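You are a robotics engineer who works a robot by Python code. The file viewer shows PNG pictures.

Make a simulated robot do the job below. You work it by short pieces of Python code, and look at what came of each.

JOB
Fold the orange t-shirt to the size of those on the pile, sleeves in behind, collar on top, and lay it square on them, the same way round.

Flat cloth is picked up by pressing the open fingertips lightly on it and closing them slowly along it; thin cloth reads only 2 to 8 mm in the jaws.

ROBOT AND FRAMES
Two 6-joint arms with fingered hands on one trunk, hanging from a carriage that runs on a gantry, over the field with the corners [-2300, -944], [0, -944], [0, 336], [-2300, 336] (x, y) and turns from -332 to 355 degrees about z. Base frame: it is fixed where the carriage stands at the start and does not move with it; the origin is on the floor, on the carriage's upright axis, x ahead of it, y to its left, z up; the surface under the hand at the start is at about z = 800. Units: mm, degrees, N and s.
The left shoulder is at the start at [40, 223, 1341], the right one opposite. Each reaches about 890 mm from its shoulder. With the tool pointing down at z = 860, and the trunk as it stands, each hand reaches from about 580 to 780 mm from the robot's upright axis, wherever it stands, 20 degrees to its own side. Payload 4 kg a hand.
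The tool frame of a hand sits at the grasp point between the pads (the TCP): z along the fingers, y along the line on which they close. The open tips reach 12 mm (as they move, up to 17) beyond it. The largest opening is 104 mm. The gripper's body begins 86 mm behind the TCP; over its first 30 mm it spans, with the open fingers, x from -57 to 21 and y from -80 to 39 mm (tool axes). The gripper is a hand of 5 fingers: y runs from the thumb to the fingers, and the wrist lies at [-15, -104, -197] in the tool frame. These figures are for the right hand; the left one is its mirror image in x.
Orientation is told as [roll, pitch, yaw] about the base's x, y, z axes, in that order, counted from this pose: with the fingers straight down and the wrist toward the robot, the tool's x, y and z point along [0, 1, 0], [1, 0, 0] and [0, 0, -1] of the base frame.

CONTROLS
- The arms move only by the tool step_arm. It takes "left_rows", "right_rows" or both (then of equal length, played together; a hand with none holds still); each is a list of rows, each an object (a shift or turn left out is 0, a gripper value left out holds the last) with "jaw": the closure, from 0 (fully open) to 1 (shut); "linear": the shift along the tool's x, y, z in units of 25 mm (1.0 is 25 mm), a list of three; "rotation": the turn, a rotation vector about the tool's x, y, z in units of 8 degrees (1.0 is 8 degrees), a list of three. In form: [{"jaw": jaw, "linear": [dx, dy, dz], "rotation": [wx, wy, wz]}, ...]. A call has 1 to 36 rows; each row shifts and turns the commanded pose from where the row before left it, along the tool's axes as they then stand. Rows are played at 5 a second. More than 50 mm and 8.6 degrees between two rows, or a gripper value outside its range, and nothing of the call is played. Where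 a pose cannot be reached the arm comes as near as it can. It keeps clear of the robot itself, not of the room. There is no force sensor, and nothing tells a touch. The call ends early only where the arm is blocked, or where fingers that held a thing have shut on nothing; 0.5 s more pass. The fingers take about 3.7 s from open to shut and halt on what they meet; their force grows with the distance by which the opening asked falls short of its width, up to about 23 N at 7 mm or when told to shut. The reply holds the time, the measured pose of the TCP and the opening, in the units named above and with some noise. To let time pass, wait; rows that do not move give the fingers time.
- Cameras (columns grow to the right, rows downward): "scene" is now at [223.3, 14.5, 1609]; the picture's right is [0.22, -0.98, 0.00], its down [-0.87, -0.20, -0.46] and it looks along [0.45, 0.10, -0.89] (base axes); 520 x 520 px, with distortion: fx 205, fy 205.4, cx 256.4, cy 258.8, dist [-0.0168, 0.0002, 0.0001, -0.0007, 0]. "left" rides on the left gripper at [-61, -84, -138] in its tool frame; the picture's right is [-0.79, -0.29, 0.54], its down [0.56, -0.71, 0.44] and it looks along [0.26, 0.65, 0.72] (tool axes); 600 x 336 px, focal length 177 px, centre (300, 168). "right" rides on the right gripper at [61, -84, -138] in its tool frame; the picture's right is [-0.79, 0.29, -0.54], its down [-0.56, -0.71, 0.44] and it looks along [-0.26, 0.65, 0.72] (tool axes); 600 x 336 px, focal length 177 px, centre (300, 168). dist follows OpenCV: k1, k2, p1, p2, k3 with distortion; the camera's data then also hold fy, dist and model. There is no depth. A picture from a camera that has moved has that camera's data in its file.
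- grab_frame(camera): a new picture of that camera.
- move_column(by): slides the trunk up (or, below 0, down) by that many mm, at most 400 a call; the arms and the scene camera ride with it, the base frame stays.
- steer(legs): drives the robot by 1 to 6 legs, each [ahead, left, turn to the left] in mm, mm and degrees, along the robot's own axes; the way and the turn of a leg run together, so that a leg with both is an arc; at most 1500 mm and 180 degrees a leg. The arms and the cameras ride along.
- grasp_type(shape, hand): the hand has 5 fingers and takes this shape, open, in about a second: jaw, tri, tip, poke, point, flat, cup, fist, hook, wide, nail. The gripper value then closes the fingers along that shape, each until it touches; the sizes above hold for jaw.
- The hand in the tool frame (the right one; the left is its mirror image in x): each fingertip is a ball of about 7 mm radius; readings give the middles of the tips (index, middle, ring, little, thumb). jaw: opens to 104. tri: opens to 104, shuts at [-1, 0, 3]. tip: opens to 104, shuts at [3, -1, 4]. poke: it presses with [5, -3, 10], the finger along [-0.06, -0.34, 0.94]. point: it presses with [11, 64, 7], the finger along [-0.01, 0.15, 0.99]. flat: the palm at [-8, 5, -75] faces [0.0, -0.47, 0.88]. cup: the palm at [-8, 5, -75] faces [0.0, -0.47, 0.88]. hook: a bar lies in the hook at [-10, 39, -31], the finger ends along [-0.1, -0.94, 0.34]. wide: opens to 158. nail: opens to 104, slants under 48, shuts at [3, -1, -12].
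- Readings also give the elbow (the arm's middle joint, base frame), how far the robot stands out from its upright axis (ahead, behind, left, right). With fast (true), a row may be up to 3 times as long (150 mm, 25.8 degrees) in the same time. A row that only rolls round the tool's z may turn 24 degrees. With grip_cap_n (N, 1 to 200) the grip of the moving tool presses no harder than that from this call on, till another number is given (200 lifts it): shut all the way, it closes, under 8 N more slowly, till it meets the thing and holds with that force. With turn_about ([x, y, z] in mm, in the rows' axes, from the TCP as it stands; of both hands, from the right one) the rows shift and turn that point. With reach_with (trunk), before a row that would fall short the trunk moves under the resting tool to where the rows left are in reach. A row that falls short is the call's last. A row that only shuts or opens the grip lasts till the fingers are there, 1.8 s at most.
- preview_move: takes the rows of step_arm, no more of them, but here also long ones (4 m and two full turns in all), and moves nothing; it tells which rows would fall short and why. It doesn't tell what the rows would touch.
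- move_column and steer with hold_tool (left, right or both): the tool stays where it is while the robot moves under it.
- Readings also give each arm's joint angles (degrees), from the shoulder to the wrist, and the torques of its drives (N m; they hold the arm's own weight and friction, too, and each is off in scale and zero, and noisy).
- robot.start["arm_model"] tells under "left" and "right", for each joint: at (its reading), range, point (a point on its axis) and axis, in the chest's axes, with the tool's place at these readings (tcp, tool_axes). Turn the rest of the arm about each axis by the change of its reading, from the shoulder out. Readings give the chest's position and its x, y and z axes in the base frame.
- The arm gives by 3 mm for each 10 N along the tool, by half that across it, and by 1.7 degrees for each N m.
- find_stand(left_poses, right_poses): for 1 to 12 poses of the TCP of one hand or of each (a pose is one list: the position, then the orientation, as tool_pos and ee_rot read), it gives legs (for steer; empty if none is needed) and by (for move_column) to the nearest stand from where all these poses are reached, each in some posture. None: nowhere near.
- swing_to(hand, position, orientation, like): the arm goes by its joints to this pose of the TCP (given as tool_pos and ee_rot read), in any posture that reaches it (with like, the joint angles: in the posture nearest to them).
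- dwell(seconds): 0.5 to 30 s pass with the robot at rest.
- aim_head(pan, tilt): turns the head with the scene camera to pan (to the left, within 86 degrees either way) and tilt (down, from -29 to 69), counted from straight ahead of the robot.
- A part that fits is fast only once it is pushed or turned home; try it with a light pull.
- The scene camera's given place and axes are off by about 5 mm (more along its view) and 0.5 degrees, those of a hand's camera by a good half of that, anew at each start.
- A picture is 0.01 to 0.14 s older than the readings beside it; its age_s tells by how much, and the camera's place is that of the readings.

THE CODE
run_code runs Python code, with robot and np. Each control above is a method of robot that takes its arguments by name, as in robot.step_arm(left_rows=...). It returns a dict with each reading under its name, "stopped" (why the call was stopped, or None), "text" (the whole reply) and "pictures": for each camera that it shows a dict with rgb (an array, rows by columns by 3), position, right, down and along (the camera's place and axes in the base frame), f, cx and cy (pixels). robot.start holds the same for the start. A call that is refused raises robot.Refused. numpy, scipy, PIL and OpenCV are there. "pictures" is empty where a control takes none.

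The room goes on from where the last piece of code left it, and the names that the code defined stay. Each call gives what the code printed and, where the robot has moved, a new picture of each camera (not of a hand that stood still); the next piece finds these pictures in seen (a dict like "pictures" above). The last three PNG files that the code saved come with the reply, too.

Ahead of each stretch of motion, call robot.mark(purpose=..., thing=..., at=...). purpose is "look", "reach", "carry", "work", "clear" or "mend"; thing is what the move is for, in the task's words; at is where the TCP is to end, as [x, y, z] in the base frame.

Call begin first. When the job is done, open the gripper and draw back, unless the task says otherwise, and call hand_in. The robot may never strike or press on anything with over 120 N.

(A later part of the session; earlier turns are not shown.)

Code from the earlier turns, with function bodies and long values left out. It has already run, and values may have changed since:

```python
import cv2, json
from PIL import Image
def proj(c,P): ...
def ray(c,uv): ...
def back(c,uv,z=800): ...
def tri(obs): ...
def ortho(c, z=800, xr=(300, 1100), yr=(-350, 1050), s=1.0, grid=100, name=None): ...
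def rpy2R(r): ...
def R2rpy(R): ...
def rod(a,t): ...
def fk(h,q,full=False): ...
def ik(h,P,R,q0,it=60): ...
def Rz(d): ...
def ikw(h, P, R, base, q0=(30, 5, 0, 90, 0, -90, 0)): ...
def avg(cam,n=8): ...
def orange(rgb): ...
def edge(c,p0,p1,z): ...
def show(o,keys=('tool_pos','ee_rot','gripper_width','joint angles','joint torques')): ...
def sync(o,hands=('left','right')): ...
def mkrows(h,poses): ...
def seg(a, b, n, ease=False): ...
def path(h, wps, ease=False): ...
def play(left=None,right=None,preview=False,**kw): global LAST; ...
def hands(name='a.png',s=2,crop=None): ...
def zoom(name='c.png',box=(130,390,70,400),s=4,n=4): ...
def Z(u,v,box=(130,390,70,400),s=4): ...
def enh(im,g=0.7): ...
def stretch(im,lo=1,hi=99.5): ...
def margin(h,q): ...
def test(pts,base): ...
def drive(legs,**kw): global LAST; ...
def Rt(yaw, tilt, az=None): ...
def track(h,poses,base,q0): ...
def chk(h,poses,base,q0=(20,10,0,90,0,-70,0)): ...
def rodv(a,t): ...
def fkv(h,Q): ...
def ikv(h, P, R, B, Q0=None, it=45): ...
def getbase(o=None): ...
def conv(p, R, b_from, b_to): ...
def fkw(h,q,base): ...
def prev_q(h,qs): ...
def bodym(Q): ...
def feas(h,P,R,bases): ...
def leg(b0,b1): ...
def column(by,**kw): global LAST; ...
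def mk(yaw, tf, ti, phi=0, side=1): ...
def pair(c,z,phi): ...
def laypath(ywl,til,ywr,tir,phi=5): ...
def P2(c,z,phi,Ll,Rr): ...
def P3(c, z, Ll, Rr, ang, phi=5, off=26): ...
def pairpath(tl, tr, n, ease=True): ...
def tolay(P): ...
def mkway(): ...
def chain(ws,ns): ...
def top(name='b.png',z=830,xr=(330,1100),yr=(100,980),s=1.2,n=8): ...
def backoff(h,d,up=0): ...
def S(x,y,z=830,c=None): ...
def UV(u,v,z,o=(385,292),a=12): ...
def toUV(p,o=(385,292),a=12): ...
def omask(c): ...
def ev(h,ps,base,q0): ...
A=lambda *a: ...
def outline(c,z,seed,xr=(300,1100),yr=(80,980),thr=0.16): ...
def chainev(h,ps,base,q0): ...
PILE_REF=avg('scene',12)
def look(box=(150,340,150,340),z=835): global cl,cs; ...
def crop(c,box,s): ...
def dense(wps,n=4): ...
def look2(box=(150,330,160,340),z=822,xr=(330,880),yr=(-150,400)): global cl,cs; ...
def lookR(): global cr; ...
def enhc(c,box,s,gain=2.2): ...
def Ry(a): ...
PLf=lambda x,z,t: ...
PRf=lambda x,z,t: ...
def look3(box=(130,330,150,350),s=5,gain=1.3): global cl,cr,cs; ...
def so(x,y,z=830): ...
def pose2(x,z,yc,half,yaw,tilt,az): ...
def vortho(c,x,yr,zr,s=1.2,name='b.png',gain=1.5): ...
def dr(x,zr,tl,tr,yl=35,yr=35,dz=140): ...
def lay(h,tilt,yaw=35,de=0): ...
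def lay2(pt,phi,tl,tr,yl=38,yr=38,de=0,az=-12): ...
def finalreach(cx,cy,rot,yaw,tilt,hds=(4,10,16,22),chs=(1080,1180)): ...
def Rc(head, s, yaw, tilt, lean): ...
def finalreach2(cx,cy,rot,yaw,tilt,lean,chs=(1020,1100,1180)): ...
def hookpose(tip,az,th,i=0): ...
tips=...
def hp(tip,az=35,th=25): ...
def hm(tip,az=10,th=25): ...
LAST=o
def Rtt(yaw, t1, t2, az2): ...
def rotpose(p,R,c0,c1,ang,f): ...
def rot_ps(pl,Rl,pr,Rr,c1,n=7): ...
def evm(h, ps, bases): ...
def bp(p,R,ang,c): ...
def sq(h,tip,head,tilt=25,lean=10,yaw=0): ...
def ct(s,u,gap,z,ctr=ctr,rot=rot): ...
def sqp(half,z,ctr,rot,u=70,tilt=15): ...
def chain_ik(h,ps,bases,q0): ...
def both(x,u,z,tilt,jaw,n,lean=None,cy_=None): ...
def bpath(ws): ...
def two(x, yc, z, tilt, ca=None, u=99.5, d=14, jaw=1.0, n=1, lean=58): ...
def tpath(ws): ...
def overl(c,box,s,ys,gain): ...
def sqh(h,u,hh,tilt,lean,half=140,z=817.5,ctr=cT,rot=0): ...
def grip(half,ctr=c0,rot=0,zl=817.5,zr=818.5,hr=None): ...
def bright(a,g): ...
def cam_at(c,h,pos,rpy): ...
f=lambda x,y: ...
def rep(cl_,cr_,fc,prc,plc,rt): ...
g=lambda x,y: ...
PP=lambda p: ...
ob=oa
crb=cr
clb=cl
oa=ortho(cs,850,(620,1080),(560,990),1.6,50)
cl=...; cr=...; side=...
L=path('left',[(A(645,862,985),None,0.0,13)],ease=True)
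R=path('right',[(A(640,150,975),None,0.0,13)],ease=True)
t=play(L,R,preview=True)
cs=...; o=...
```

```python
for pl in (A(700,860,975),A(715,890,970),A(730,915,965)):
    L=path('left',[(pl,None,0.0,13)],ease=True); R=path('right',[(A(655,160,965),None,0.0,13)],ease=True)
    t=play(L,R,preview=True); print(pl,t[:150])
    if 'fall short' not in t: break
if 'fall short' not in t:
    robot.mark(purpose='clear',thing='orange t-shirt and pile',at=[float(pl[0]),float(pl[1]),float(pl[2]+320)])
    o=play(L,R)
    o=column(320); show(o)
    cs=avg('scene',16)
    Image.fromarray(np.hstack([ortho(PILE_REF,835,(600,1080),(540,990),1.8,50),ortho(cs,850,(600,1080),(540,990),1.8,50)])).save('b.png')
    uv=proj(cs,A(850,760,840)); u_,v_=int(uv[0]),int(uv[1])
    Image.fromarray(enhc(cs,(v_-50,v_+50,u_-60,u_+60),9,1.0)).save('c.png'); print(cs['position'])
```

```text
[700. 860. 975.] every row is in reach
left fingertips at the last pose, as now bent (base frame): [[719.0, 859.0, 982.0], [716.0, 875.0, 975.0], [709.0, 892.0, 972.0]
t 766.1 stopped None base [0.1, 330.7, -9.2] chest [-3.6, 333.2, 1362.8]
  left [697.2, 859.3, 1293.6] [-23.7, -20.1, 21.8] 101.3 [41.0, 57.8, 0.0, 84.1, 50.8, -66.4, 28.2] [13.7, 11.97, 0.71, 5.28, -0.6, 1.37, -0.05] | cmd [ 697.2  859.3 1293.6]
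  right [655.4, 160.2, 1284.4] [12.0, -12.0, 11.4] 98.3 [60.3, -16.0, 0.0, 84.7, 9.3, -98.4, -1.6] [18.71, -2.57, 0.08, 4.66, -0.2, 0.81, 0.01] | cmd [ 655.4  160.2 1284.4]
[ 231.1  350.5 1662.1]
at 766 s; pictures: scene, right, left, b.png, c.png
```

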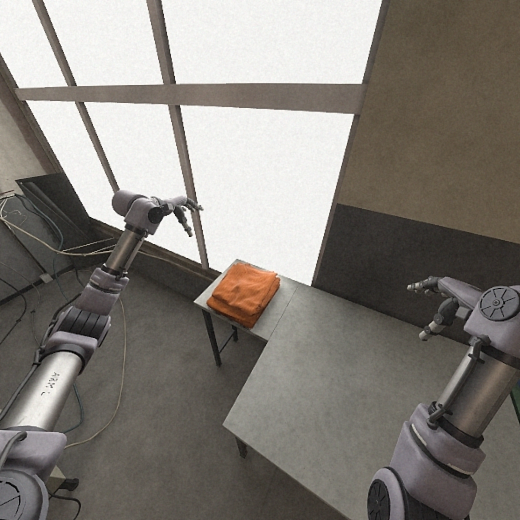

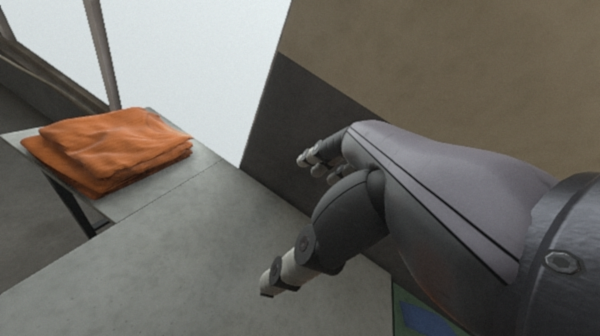

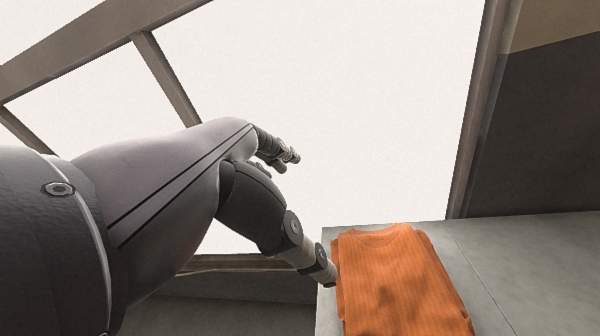

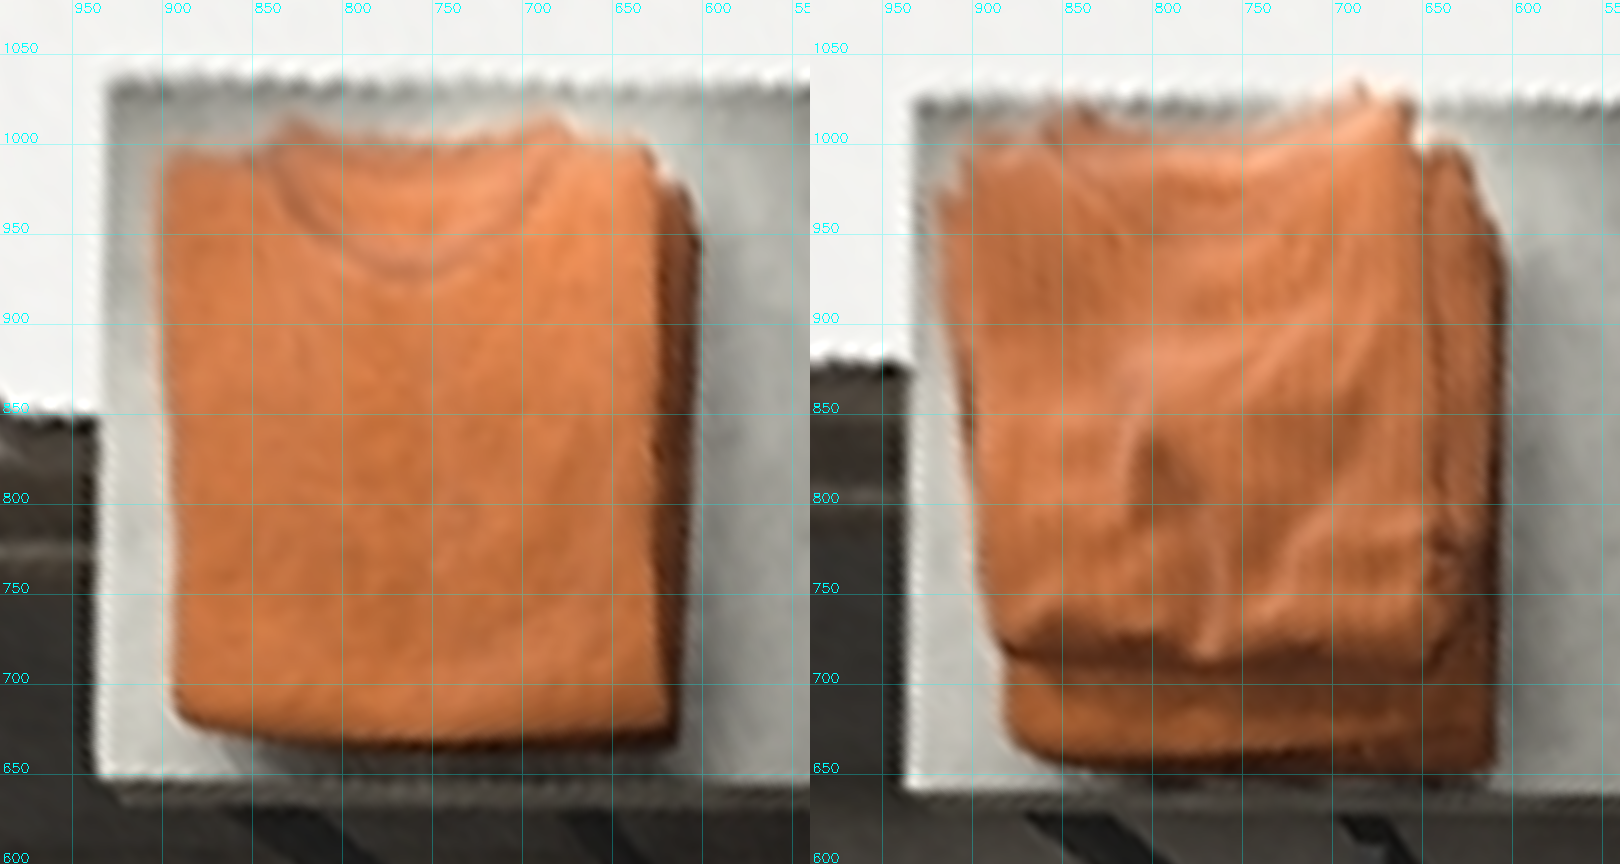

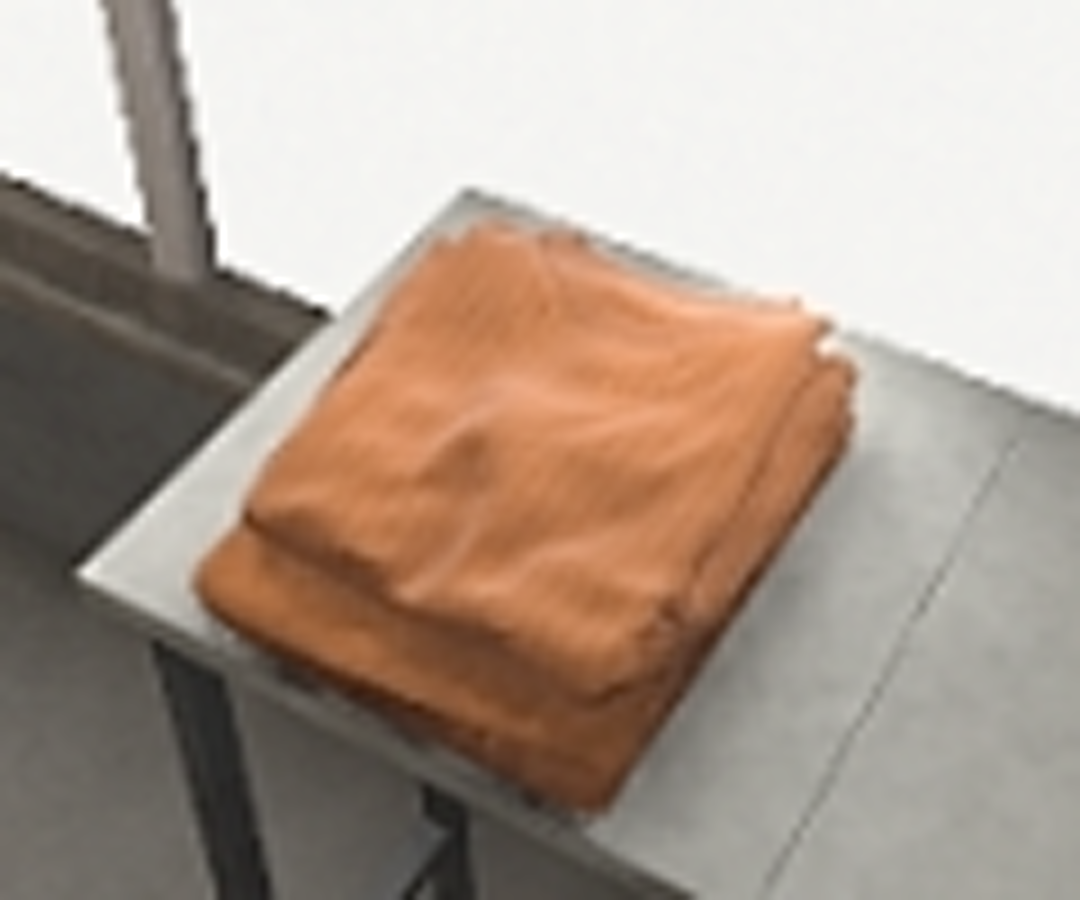

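```python
cl=avg('left',10); cr=avg('right',8); print(cl['position'],cr['position'])
Image.fromarray(np.hstack([ortho(cl,850,(640,1080),(570,960),2.2,50),ortho(cr,850,(640,1080),(570,960),2.2,50)])).save('a.png')
Image.fromarray(enhc(cl,(205,336,310,490),6,1.0)).save('b.png')
Image.fromarray(enhc(cr,(90,220,0,220),5,1.0)).save('c.png')
```

```text
[ 576.5  809.9 1405.7] [ 538.5  168.2 1410.4]
at 766 s; pictures: a.png, b.png, c.png
```

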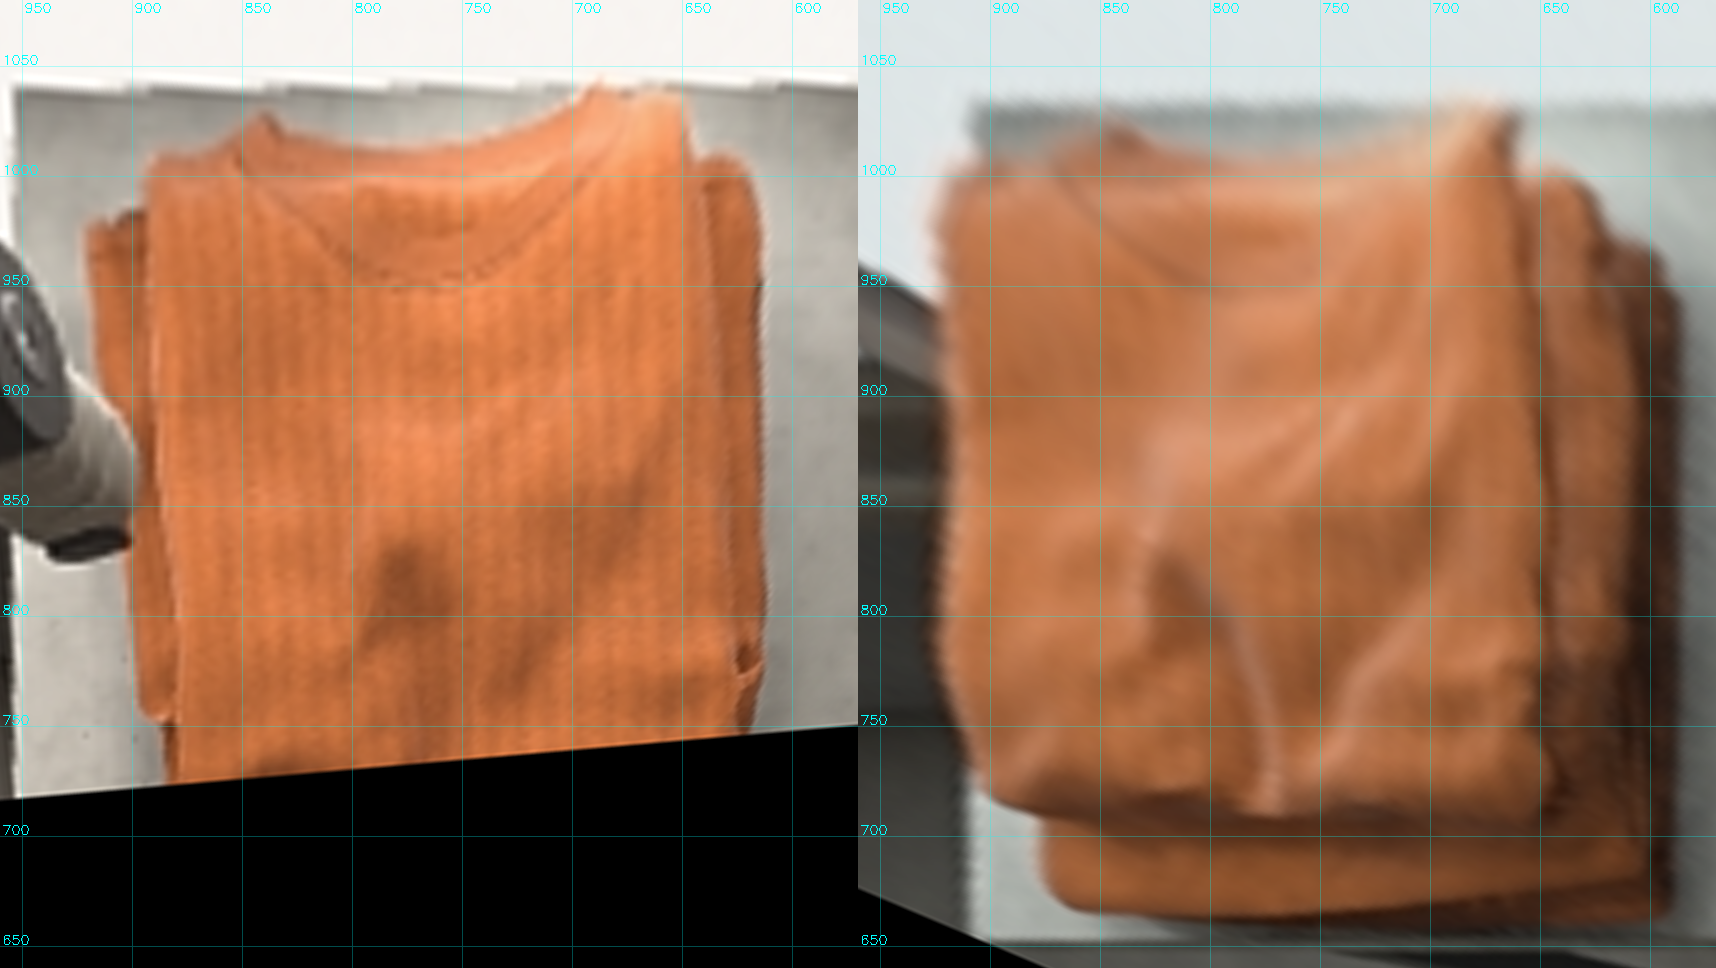

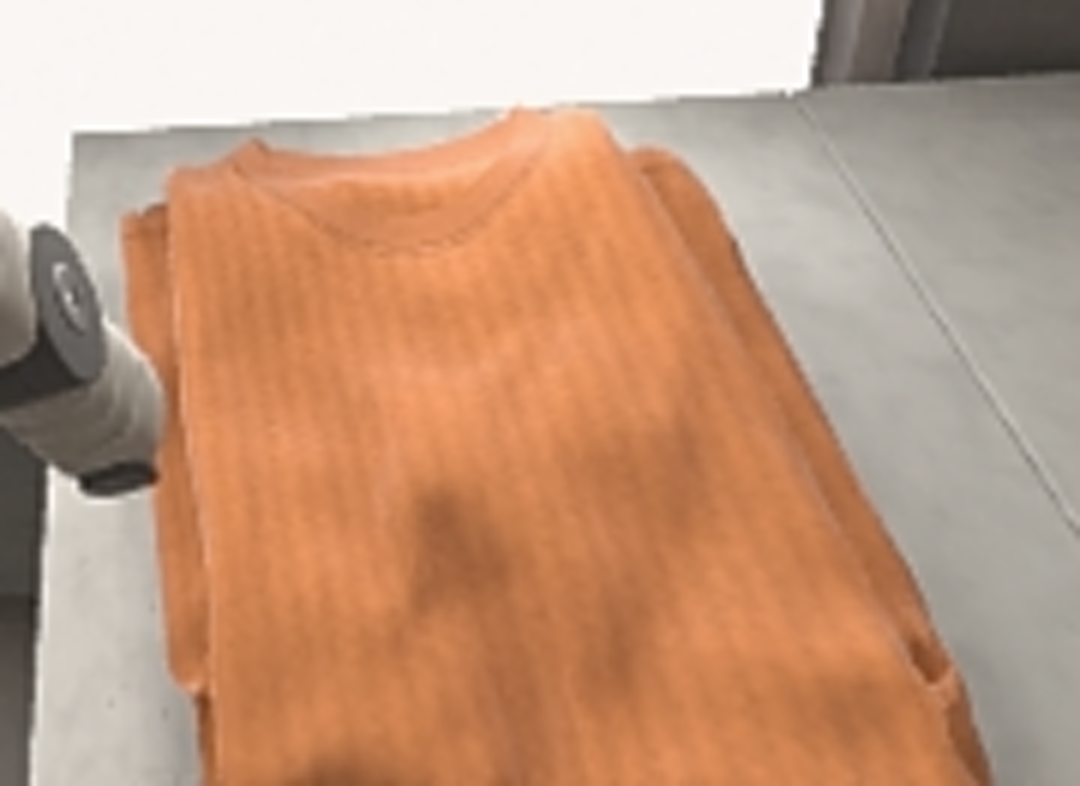

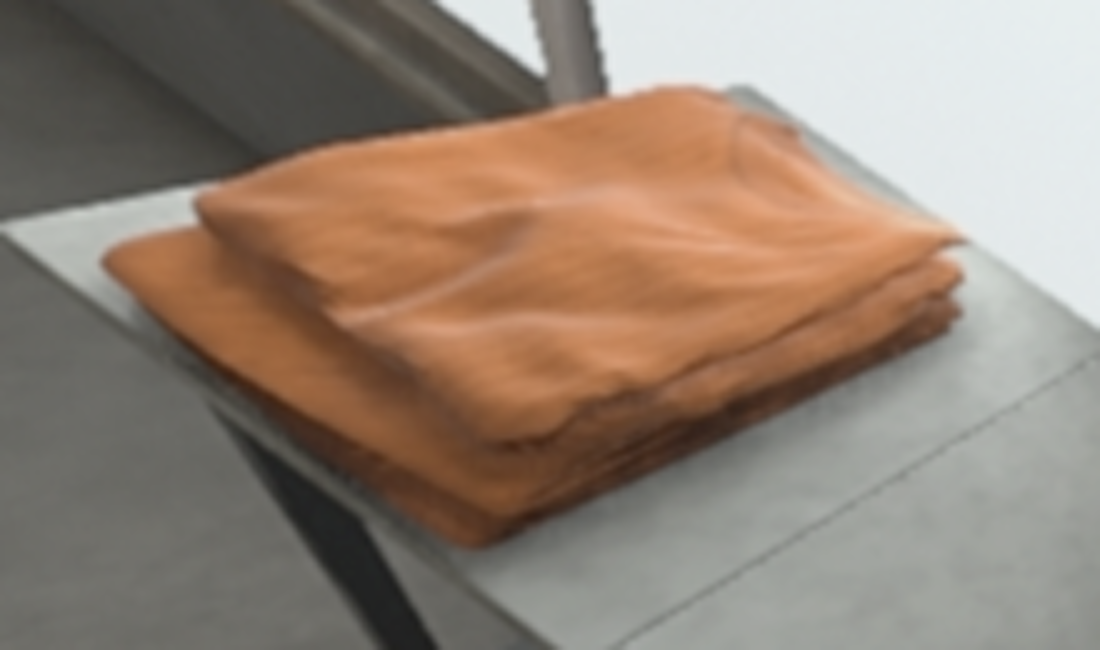

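```python
b=getbase()
for ch in (1080,1120,1160):
  for hh,tilt,lean in ((4,15,0),(8,15,0),(8,20,0),(12,15,0)):
    R_=Rc(hh,1,0,tilt,lean)
    pp=[(A(*p),R_) for p in ((718,752,900),(718,752,860),(724,752,853),(697,750,858),(680,750,910))]
    m,Q,pts=ev('left',pp,(b[0],b[1],b[2],ch),[45,40,0,70,45,-60,20]); print(ch,hh,tilt,m.round(0),Q[1].round(0))
RN=Rc(6,1,0,15,0)
print(RN@A(0,-26,9),RN@A(-9,26,9),RN@A(10,26,9))
print(tri([(cs,proj(cs,A(716,770,850))),(cr,proj(cr,A(712,772,850)))]))
```

```text
1080 4 15 [38. 43. 45. 42. 35.] [ 36.  35.   0.  86.  24. -72.   9.]
1080 8 15 [37. 42. 44. 41. 34.] [ 36.  33.   0.  87.  19. -73.  13.]
1080 8 20 [43. 48. 49. 47. 40.] [ 32.  34.   0.  90.  18. -67.  16.]
1080 12 15 [36. 41. 43. 40. 32.] [ 36.  31.   0.  86.  15. -74.  16.]
1120 4 15 [43. 49. 49. 48. 41.] [ 32.  34.   0.  85.  24. -66.   9.]
1120 8 15 [42. 48. 47. 47. 39.] [ 33.  32.   0.  85.  19. -67.  13.]
1120 8 20 [48. 47. 47. 48. 44.] [ 29.  33.   0.  88.  17. -61.  16.]
1120 12 15 [41. 47. 46. 45. 37.] [ 33.  30.   0.  85.  14. -68.  17.]
1160 4 15 [49. 47. 47. 47. 46.] [ 30.  32.   0.  82.  23. -61.   9.]
1160 8 15 [48. 46. 45. 46. 44.] [ 30.  31.   0.  82.  17. -62.  13.]
1160 8 20 [47. 45. 44. 45. 46.] [ 26.  31.   0.  84.  16. -56.  16.]
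1160 12 15 [47. 44. 44. 44. 43.] [ 30.  29.   0.  82.  12. -63.  17.]
[-22.7  -2.4 -15.4] [28.2 -6.1 -2. ] [26.2 12.8 -2. ]
(array([711. , 765.8, 856.6]), [array([-0. ,  0.2]), array([ 0.3, -0.3])])
at 766 s; pictures: none, as the robot has not moved
```

```python
robot.mark(purpose='mend',thing='fold of the orange t-shirt',at=[720,750,895])
o=column(1160-getbase()[3])
L=path('left',[((720,750,895),RN,0.62,12)],ease=True)
t=play(L,None,preview=True); print(t[:200])
if 'fall short' not in t:
    o=play(L); show(o); print(tips(o,'left'))
    cl=avg('left',6); cr=avg('right',6); cs=avg('scene',8)
    Image.fromarray(enhc(cl,(0,336,0,600),2,1.2)).save('a.png')
    Image.fromarray(np.hstack([bright(ortho(cl,z,(650,800),(640,820),4,20),1.3) for z in (835,855)])).save('b.png'); print(cl['position'])
    uv=proj(cr,A(760,720,850)); u_,v_=int(uv[0]),int(uv[1]); print(uv)
    Image.fromarray(enhc(cr,(max(v_-60,0),v_+60,max(u_-70,0),u_+130),6,1.1)).save('c.png')
```

```text
every row is in reach
left fingertips at the last pose, as now bent (base frame): [[777.0, 745.0, 907.0], [776.0, 766.0, 907.0], [773.0, 787.0, 910.0], [761.0, 810.0, 927.0], [662.0, 744.0, 878.0]]
t 772.1 stopped None base [0.1, 330.7, -9.2] chest [-3.9, 333.3, 1160.4]
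  left [719.1, 750.3, 894.5] [0.0, -15.2, 5.7] 39.6 [32.1, 32.4, 0.0, 84.2, 20.9, -65.8, 11.0] [16.97, 8.16, 0.72, 7.28, -0.89, 1.18, -0.05] | cmd [720. 750. 895.]
  right [654.9, 160.6, 1082.5] [12.0, -12.0, 11.4] 98.3 [60.4, -16.1, 0.0, 84.7, 9.3, -98.5, -1.6] [19.11, -2.36, 0.29, 5.08, -0.21, 0.89, 0.03] | cmd [ 655.   160.4 1082.9]
[[745.1 745.  897.9]
 [744.  763.6 898.6]
 [742.8 780.5 901.7]
 [738.4 801.6 912.5]
 [694.3 747.7 884.4]]
[ 608.8  677.8 1004.9]
[82.6 96.5]
at 772 s; pictures: scene, right, left, a.png, b.png, c.png
```

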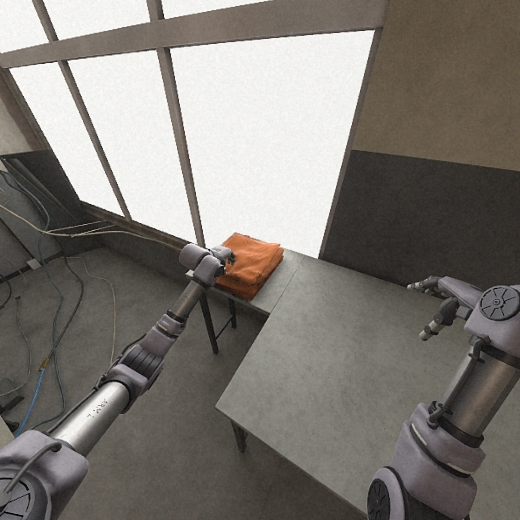

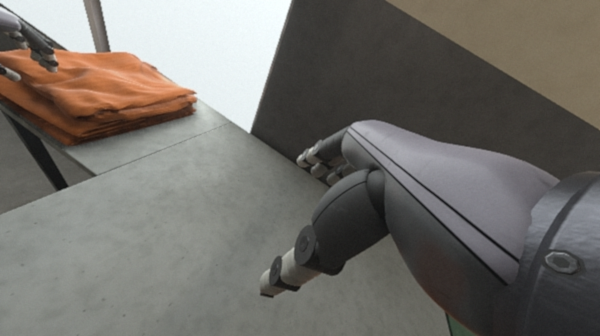

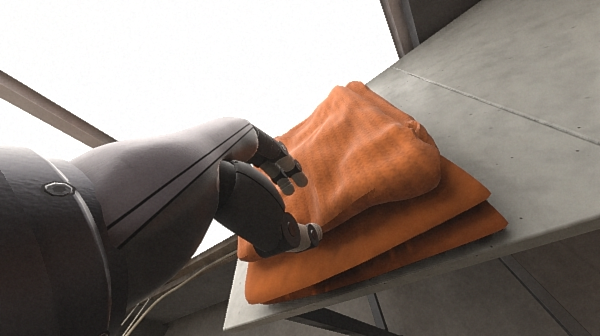

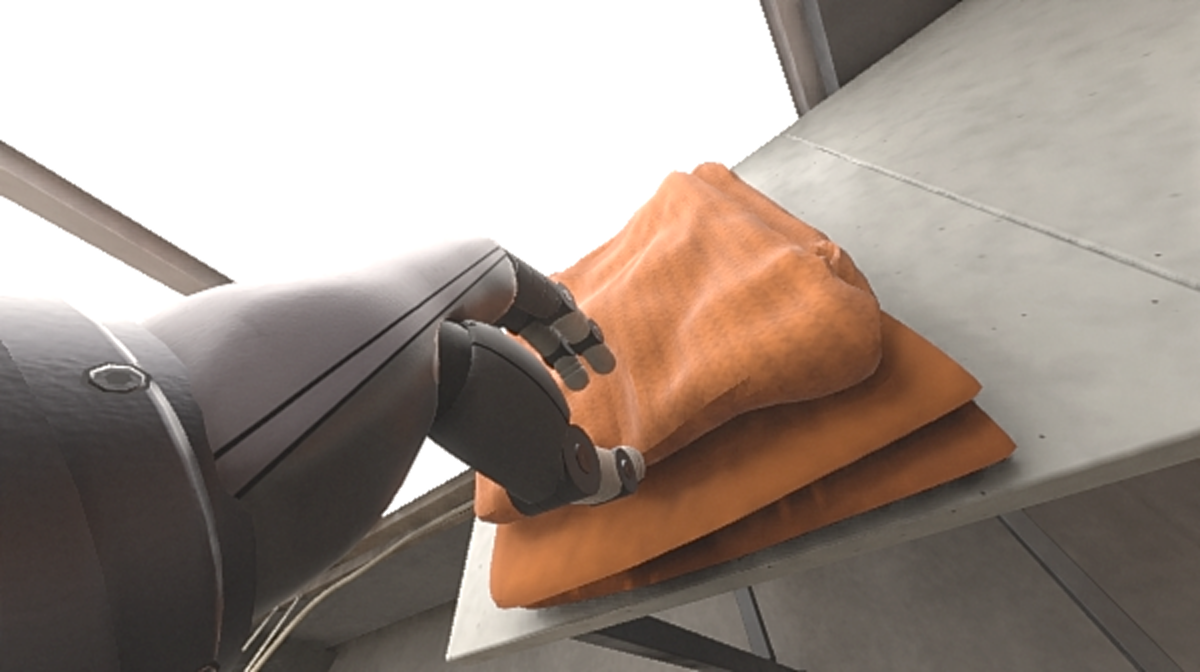

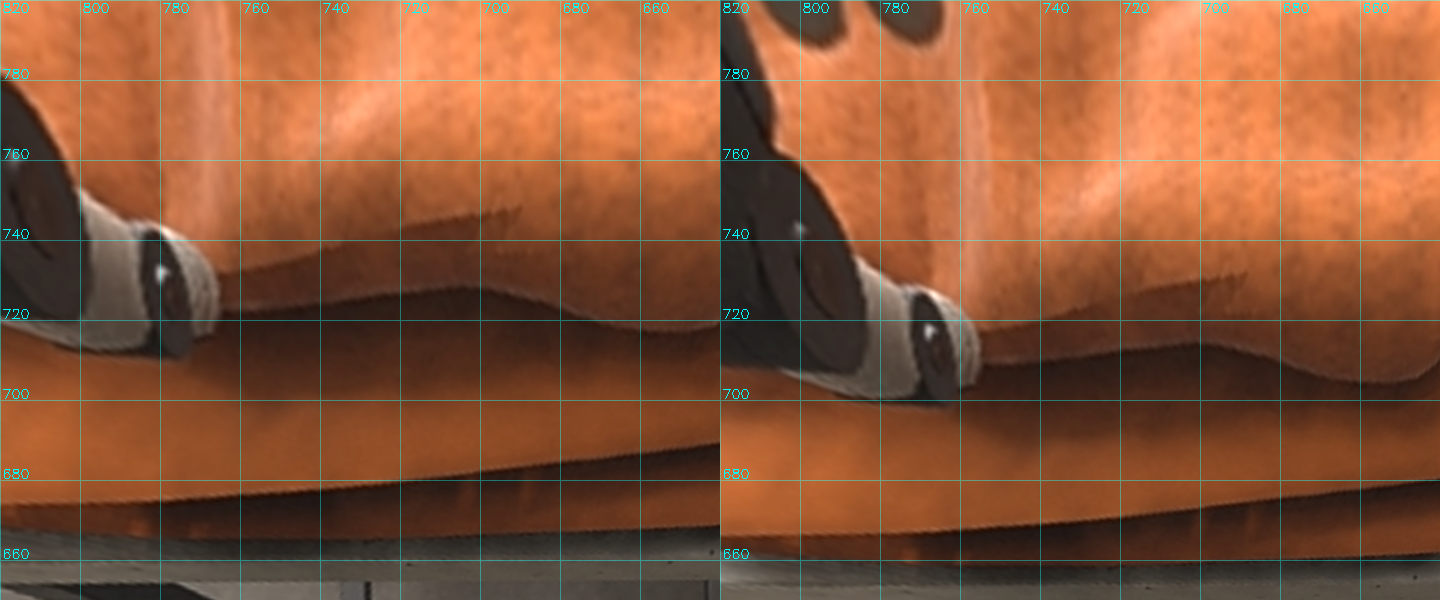

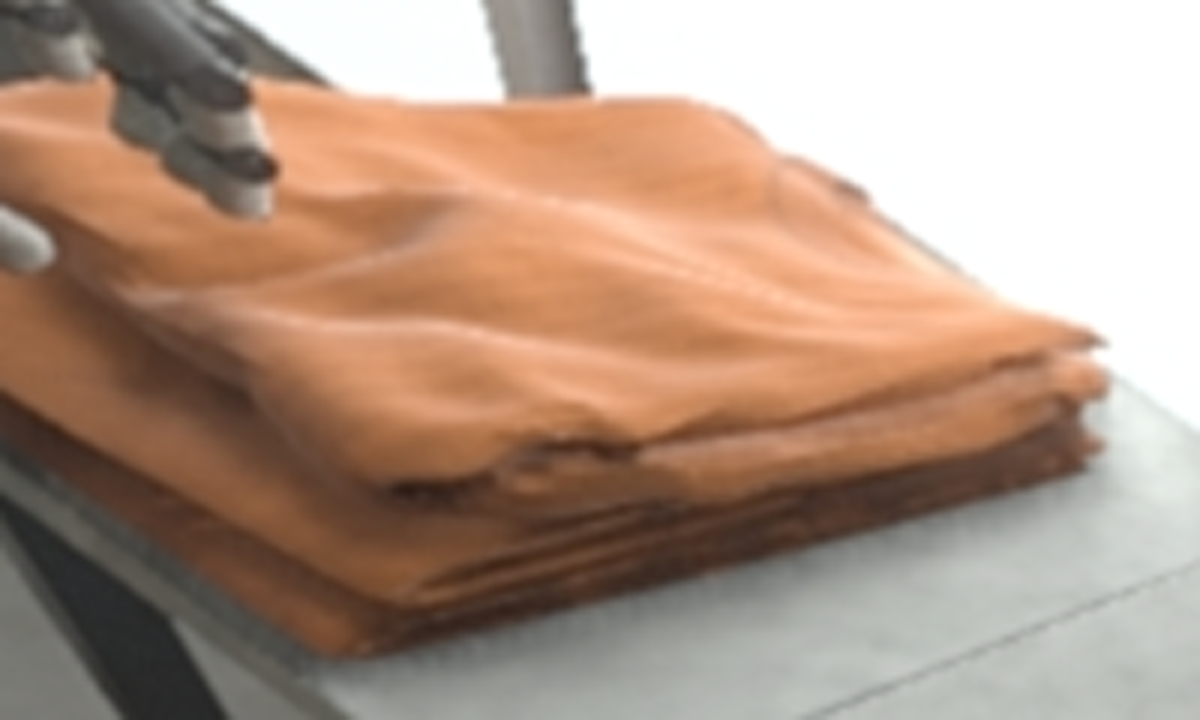

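```python
o0=LAST
L=path('left',[((724,740,870),None,None,3),((725,739,855.5),None,None,3),((730,739.5,853.5),None,1.0,10),(None,None,1.0,2)])
t=play(L,None,preview=True); print(t[:30])
if 'fall short' not in t:
    o=play(L); show(o); print(tips(o,'left')); print(A(*o['left_joint torques'])-A(*o0['left_joint torques']))
    cl=avg('left',6); cr=avg('right',6); cs=avg('scene',8); crb=cr; clb=cl
    Image.fromarray(enhc(cl,(0,336,0,600),2,1.2)).save('a.png')
    Image.fromarray(enhc(cr,(36,156,0,212),6,1.1)).save('c.png')
```

```text
every row is in reach
left fin
t 777.0 stopped None base [0.1, 330.7, -9.2] chest [-3.7, 333.3, 1160.4]
  left [729.2, 739.2, 854.3] [0.0, -15.3, 5.7] 7.9 [31.5, 28.8, 0.0, 79.1, 17.9, -60.2, 9.8] [16.07, 7.64, 0.69, 6.97, -0.61, 1.01, -0.1] | cmd [730.  739.5 853.5]
  right [655.1, 160.5, 1082.5] [12.0, -12.0, 11.4] 98.3 [60.4, -16.0, 0.0, 84.7, 9.3, -98.5, -1.6] [19.27, -2.69, 0.01, 5.02, -0.25, 0.84, 0.02] | cmd [ 655.   160.4 1082.9]
[[743.9 733.8 854.4]
 [740.9 750.6 853.7]
 [734.4 766.  856. ]
 [729.3 784.4 867.7]
 [727.5 738.  853.9]]
[-0.9 -0.5 -0.  -0.3  0.3 -0.2 -0.1]
at 777 s; pictures: scene, left, a.png, c.png
```

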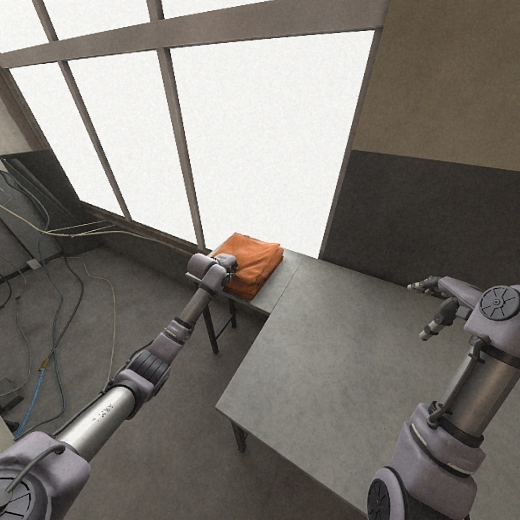

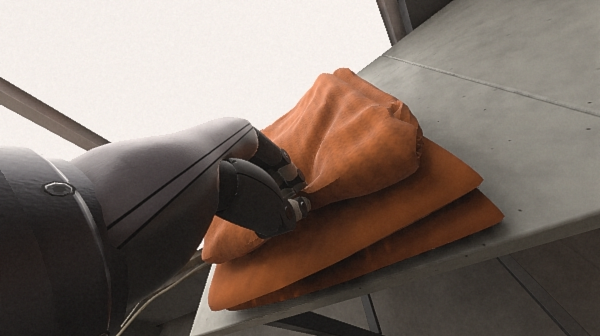

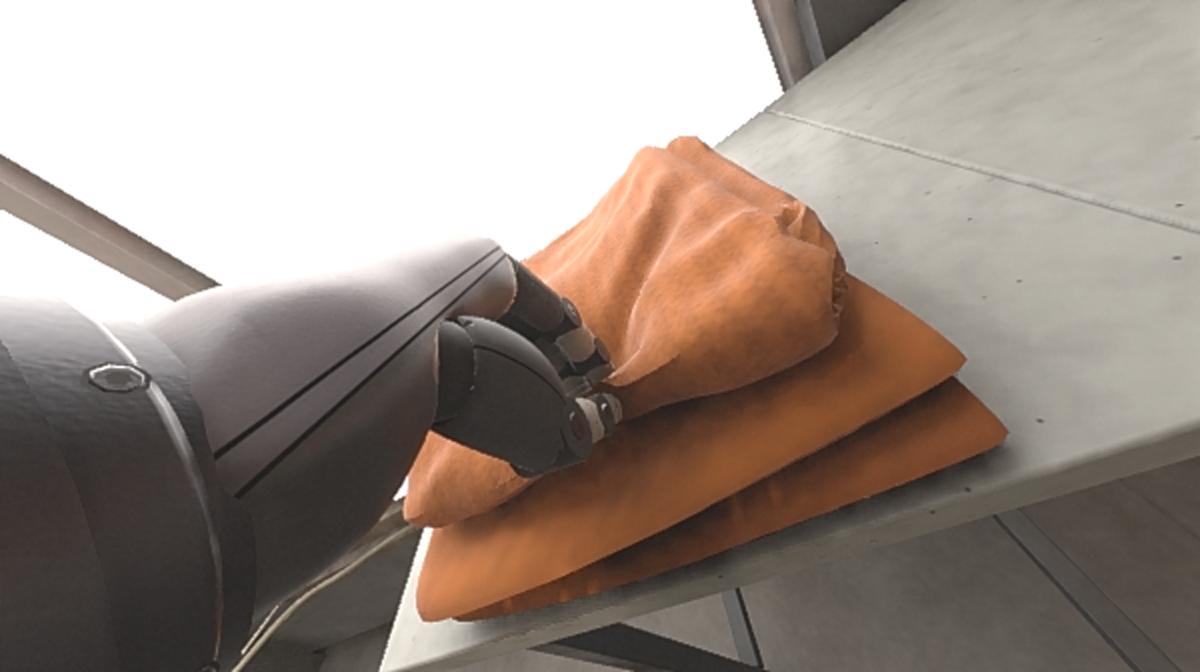

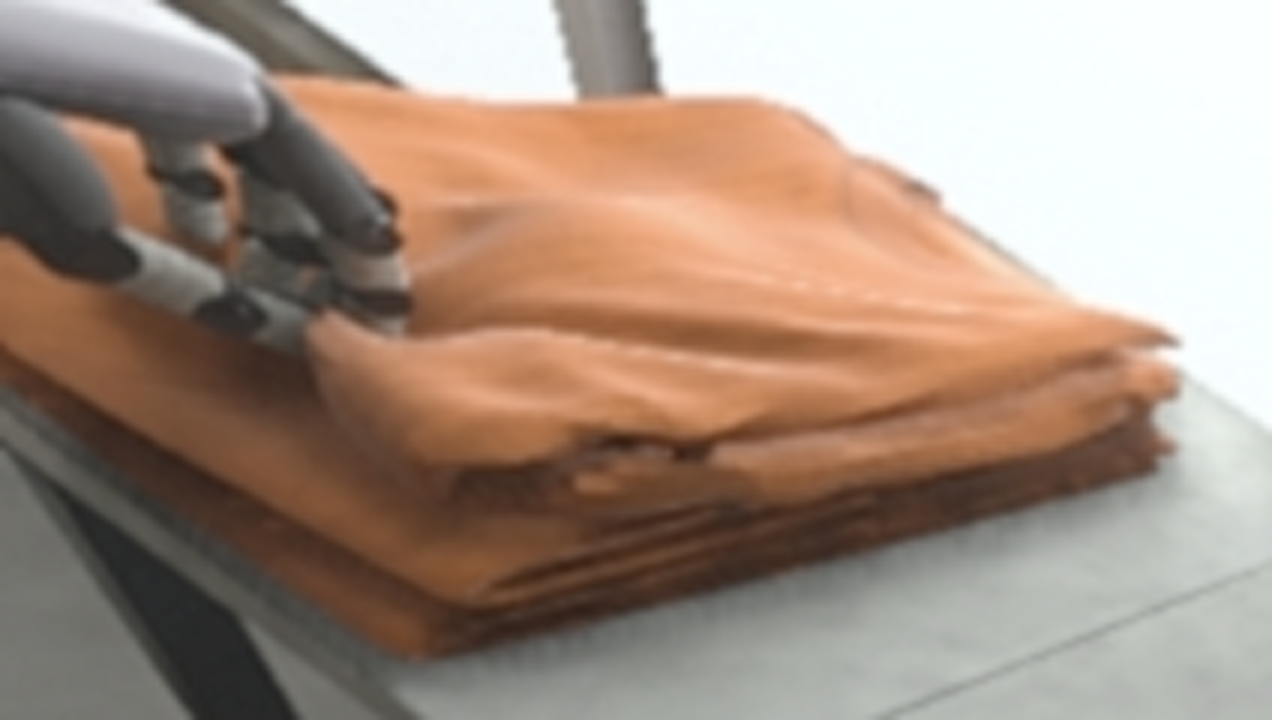

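```python
robot.mark(purpose='mend',thing='orange t-shirt',at=[694,737,854])
L=path('left',[((694,737,854),None,None,11)])
o=play(L); show(o); print(tips(o,'left'))
cl=avg('left',6); cr=avg('right',6); cs=avg('scene',8)
Image.fromarray(enhc(cl,(0,336,0,600),2,1.2)).save('a.png')
Image.fromarray(np.vstack([side(c,645,xr=(640,1080),zr=(780,910)) for c in (crb,cr)])).save('c.png')
Image.fromarray(np.hstack([ortho(c,850,(640,1080),(570,960),2,50) for c in (crb,cr)])).save('b.png')
```

```text
t 779.6 stopped None base [0.1, 330.7, -9.2] chest [-3.4, 333.3, 1160.4]
  left [693.5, 737.0, 854.5] [0.0, -15.4, 5.7] 7.9 [23.6, 32.1, 0.0, 89.6, 19.1, -62.4, 15.1] [13.73, 9.03, 0.6, 6.09, -0.64, 0.56, -0.1] | cmd [694. 737. 854.]
  right [655.4, 160.5, 1082.7] [12.0, -12.0, 11.4] 98.3 [60.4, -16.0, 0.0, 84.7, 9.3, -98.5, -1.6] [19.21, -2.75, 0.21, 5.08, -0.31, 0.87, 0.0] | cmd [ 655.   160.4 1082.9]
[[708.2 731.6 854.6]
 [705.2 748.4 853.9]
 [697.7 763.6 855.3]
 [693.6 782.2 867.9]
 [691.8 735.8 854.1]]
at 780 s; pictures: scene, left, a.png, c.png, b.png
```

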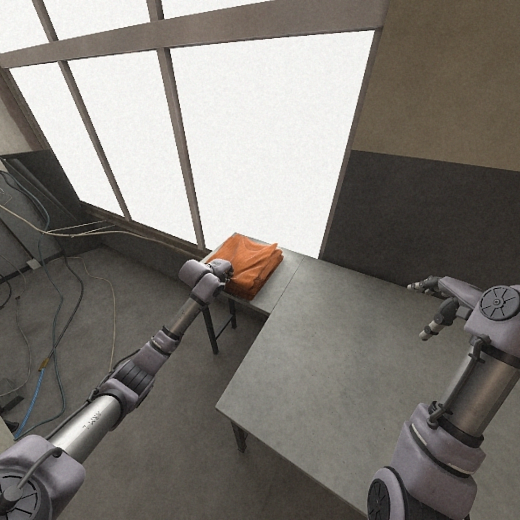

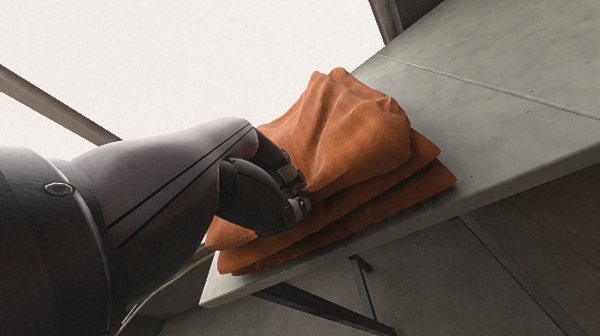

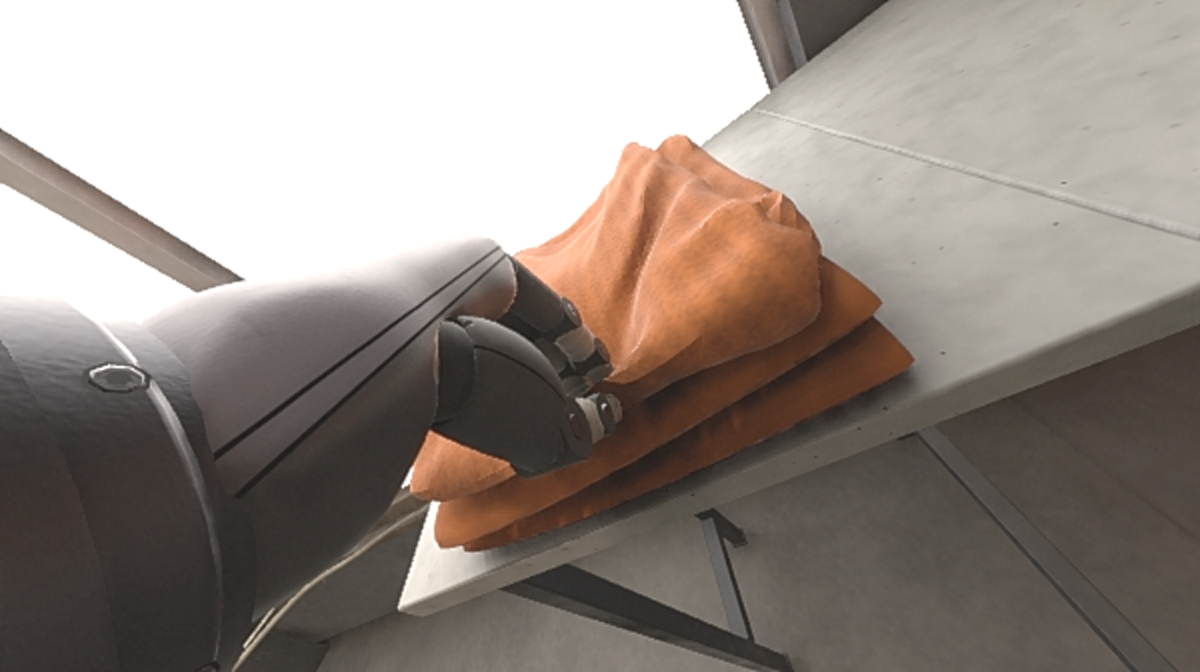

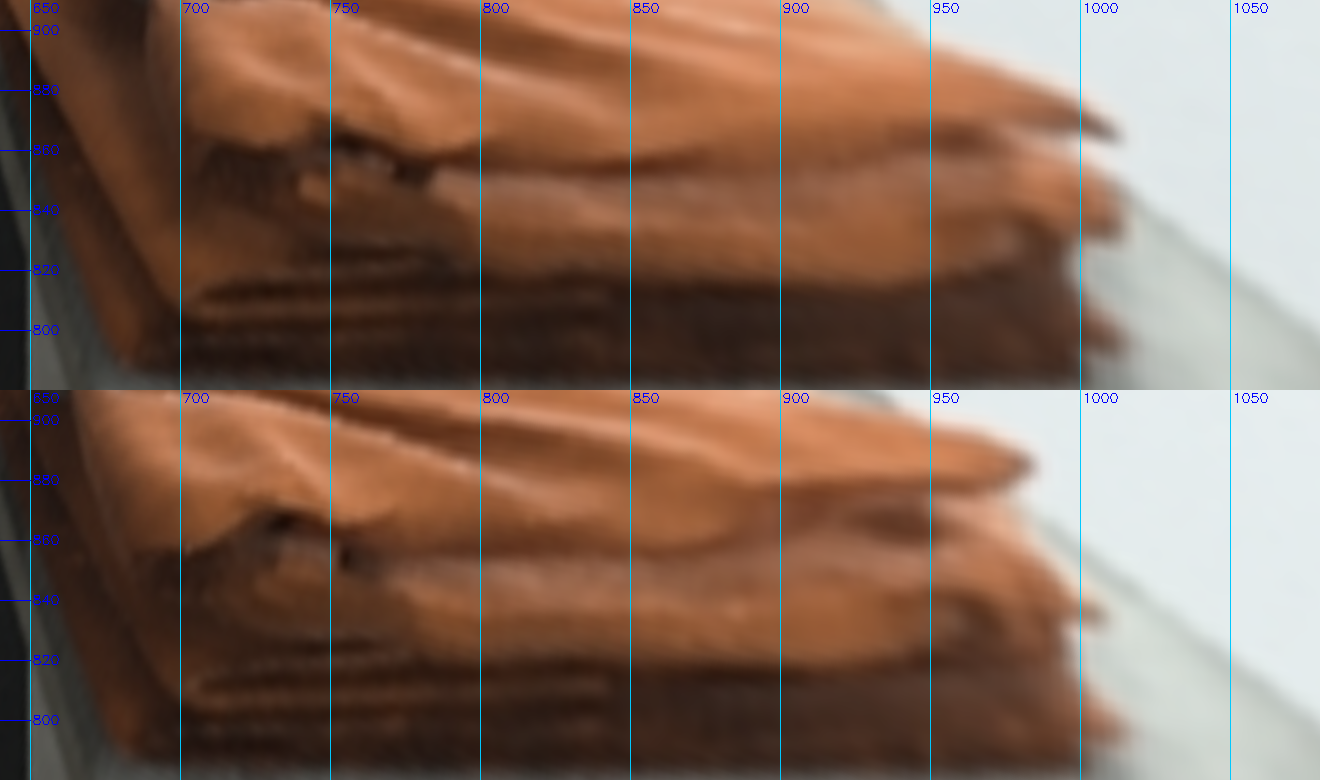

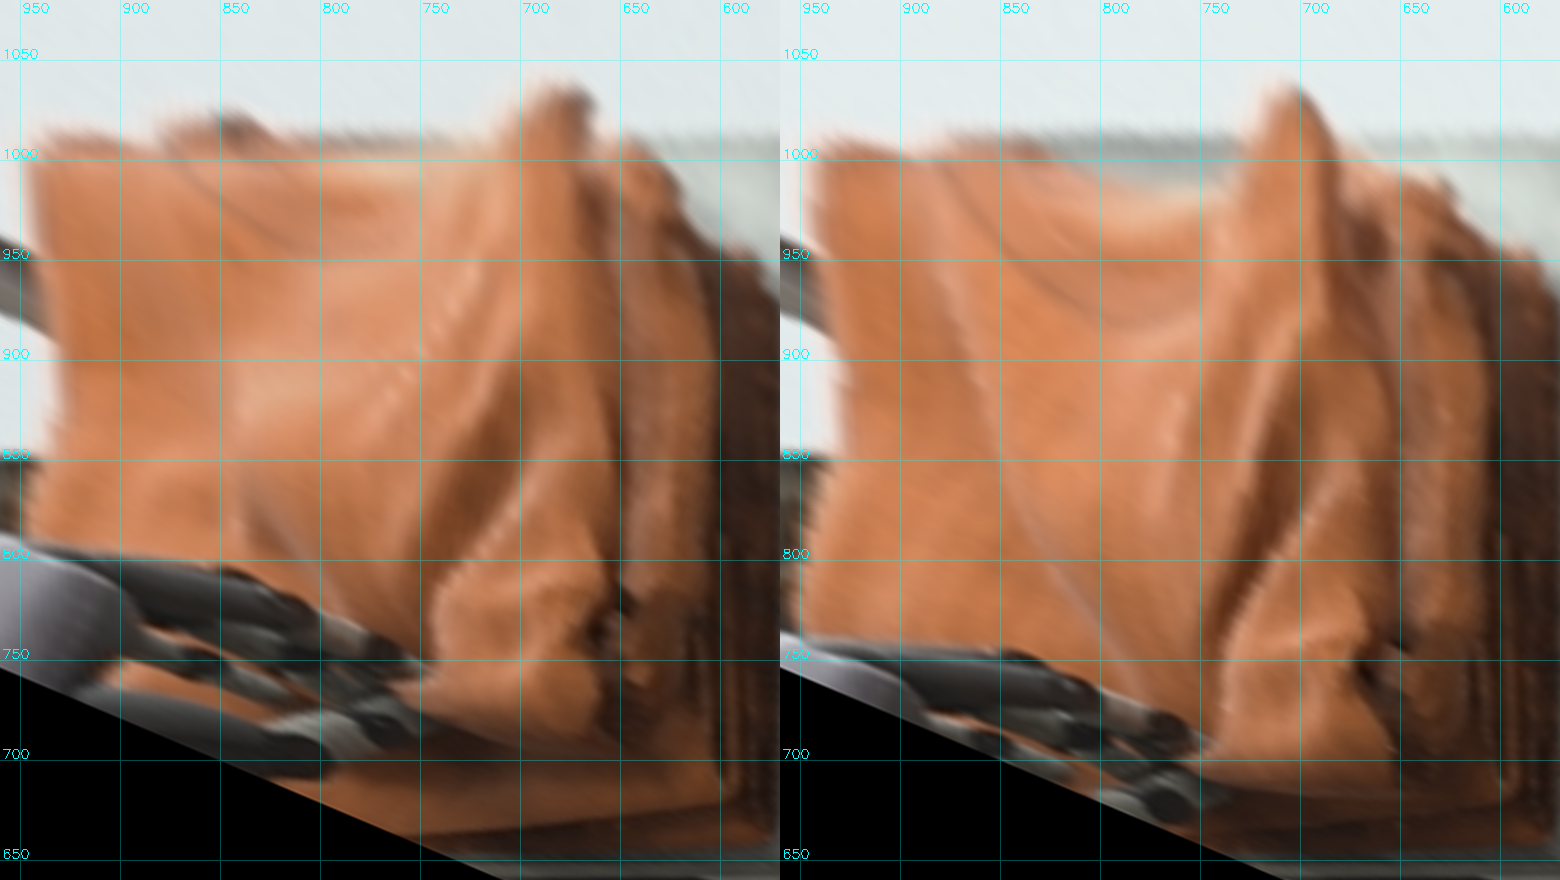

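```python
robot.mark(purpose='clear',thing='orange t-shirt',at=[675,737,930])
L=path('left',[((688,737,858),None,0.66,6),((682,737,885),None,0.6,3),((672,740,940),None,0.5,4)])
t=play(L,None,preview=True); print(t[:30])
if 'fall short' not in t:
    o=play(L); show(o)
    cl=avg('left',6); cr=avg('right',6); cs=avg('scene',10)
    Image.fromarray(enhc(cl,(0,336,0,600),2,1.2)).save('a.png')
    Image.fromarray(np.vstack([side(c,645,xr=(640,1080),zr=(780,910)) for c in (crb,cr)])).save('c.png')
    Image.fromarray(np.hstack([ortho(c,850,(640,1080),(570,960),2,50) for c in (cl,cr)])).save('b.png')
```

```text
every row is in reach
left fin
t 782.7 stopped None base [0.1, 330.7, -9.2] chest [-3.7, 333.1, 1160.3]
  left [671.0, 739.6, 939.8] [0.0, -15.3, 5.7] 50.2 [25.9, 39.0, 0.0, 100.4, 24.5, -74.5, 19.4] [14.76, 9.38, 0.54, 5.68, -0.82, 1.21, -0.12] | cmd [672. 740. 940.]
  right [655.1, 160.3, 1082.5] [12.0, -12.0, 11.4] 98.3 [60.4, -16.0, 0.0, 84.7, 9.3, -98.5, -1.6] [19.43, -2.91, 0.11, 4.94, -0.26, 0.84, 0.02] | cmd [ 655.   160.4 1082.9]
at 783 s; pictures: scene, left, a.png, c.png, b.png
```

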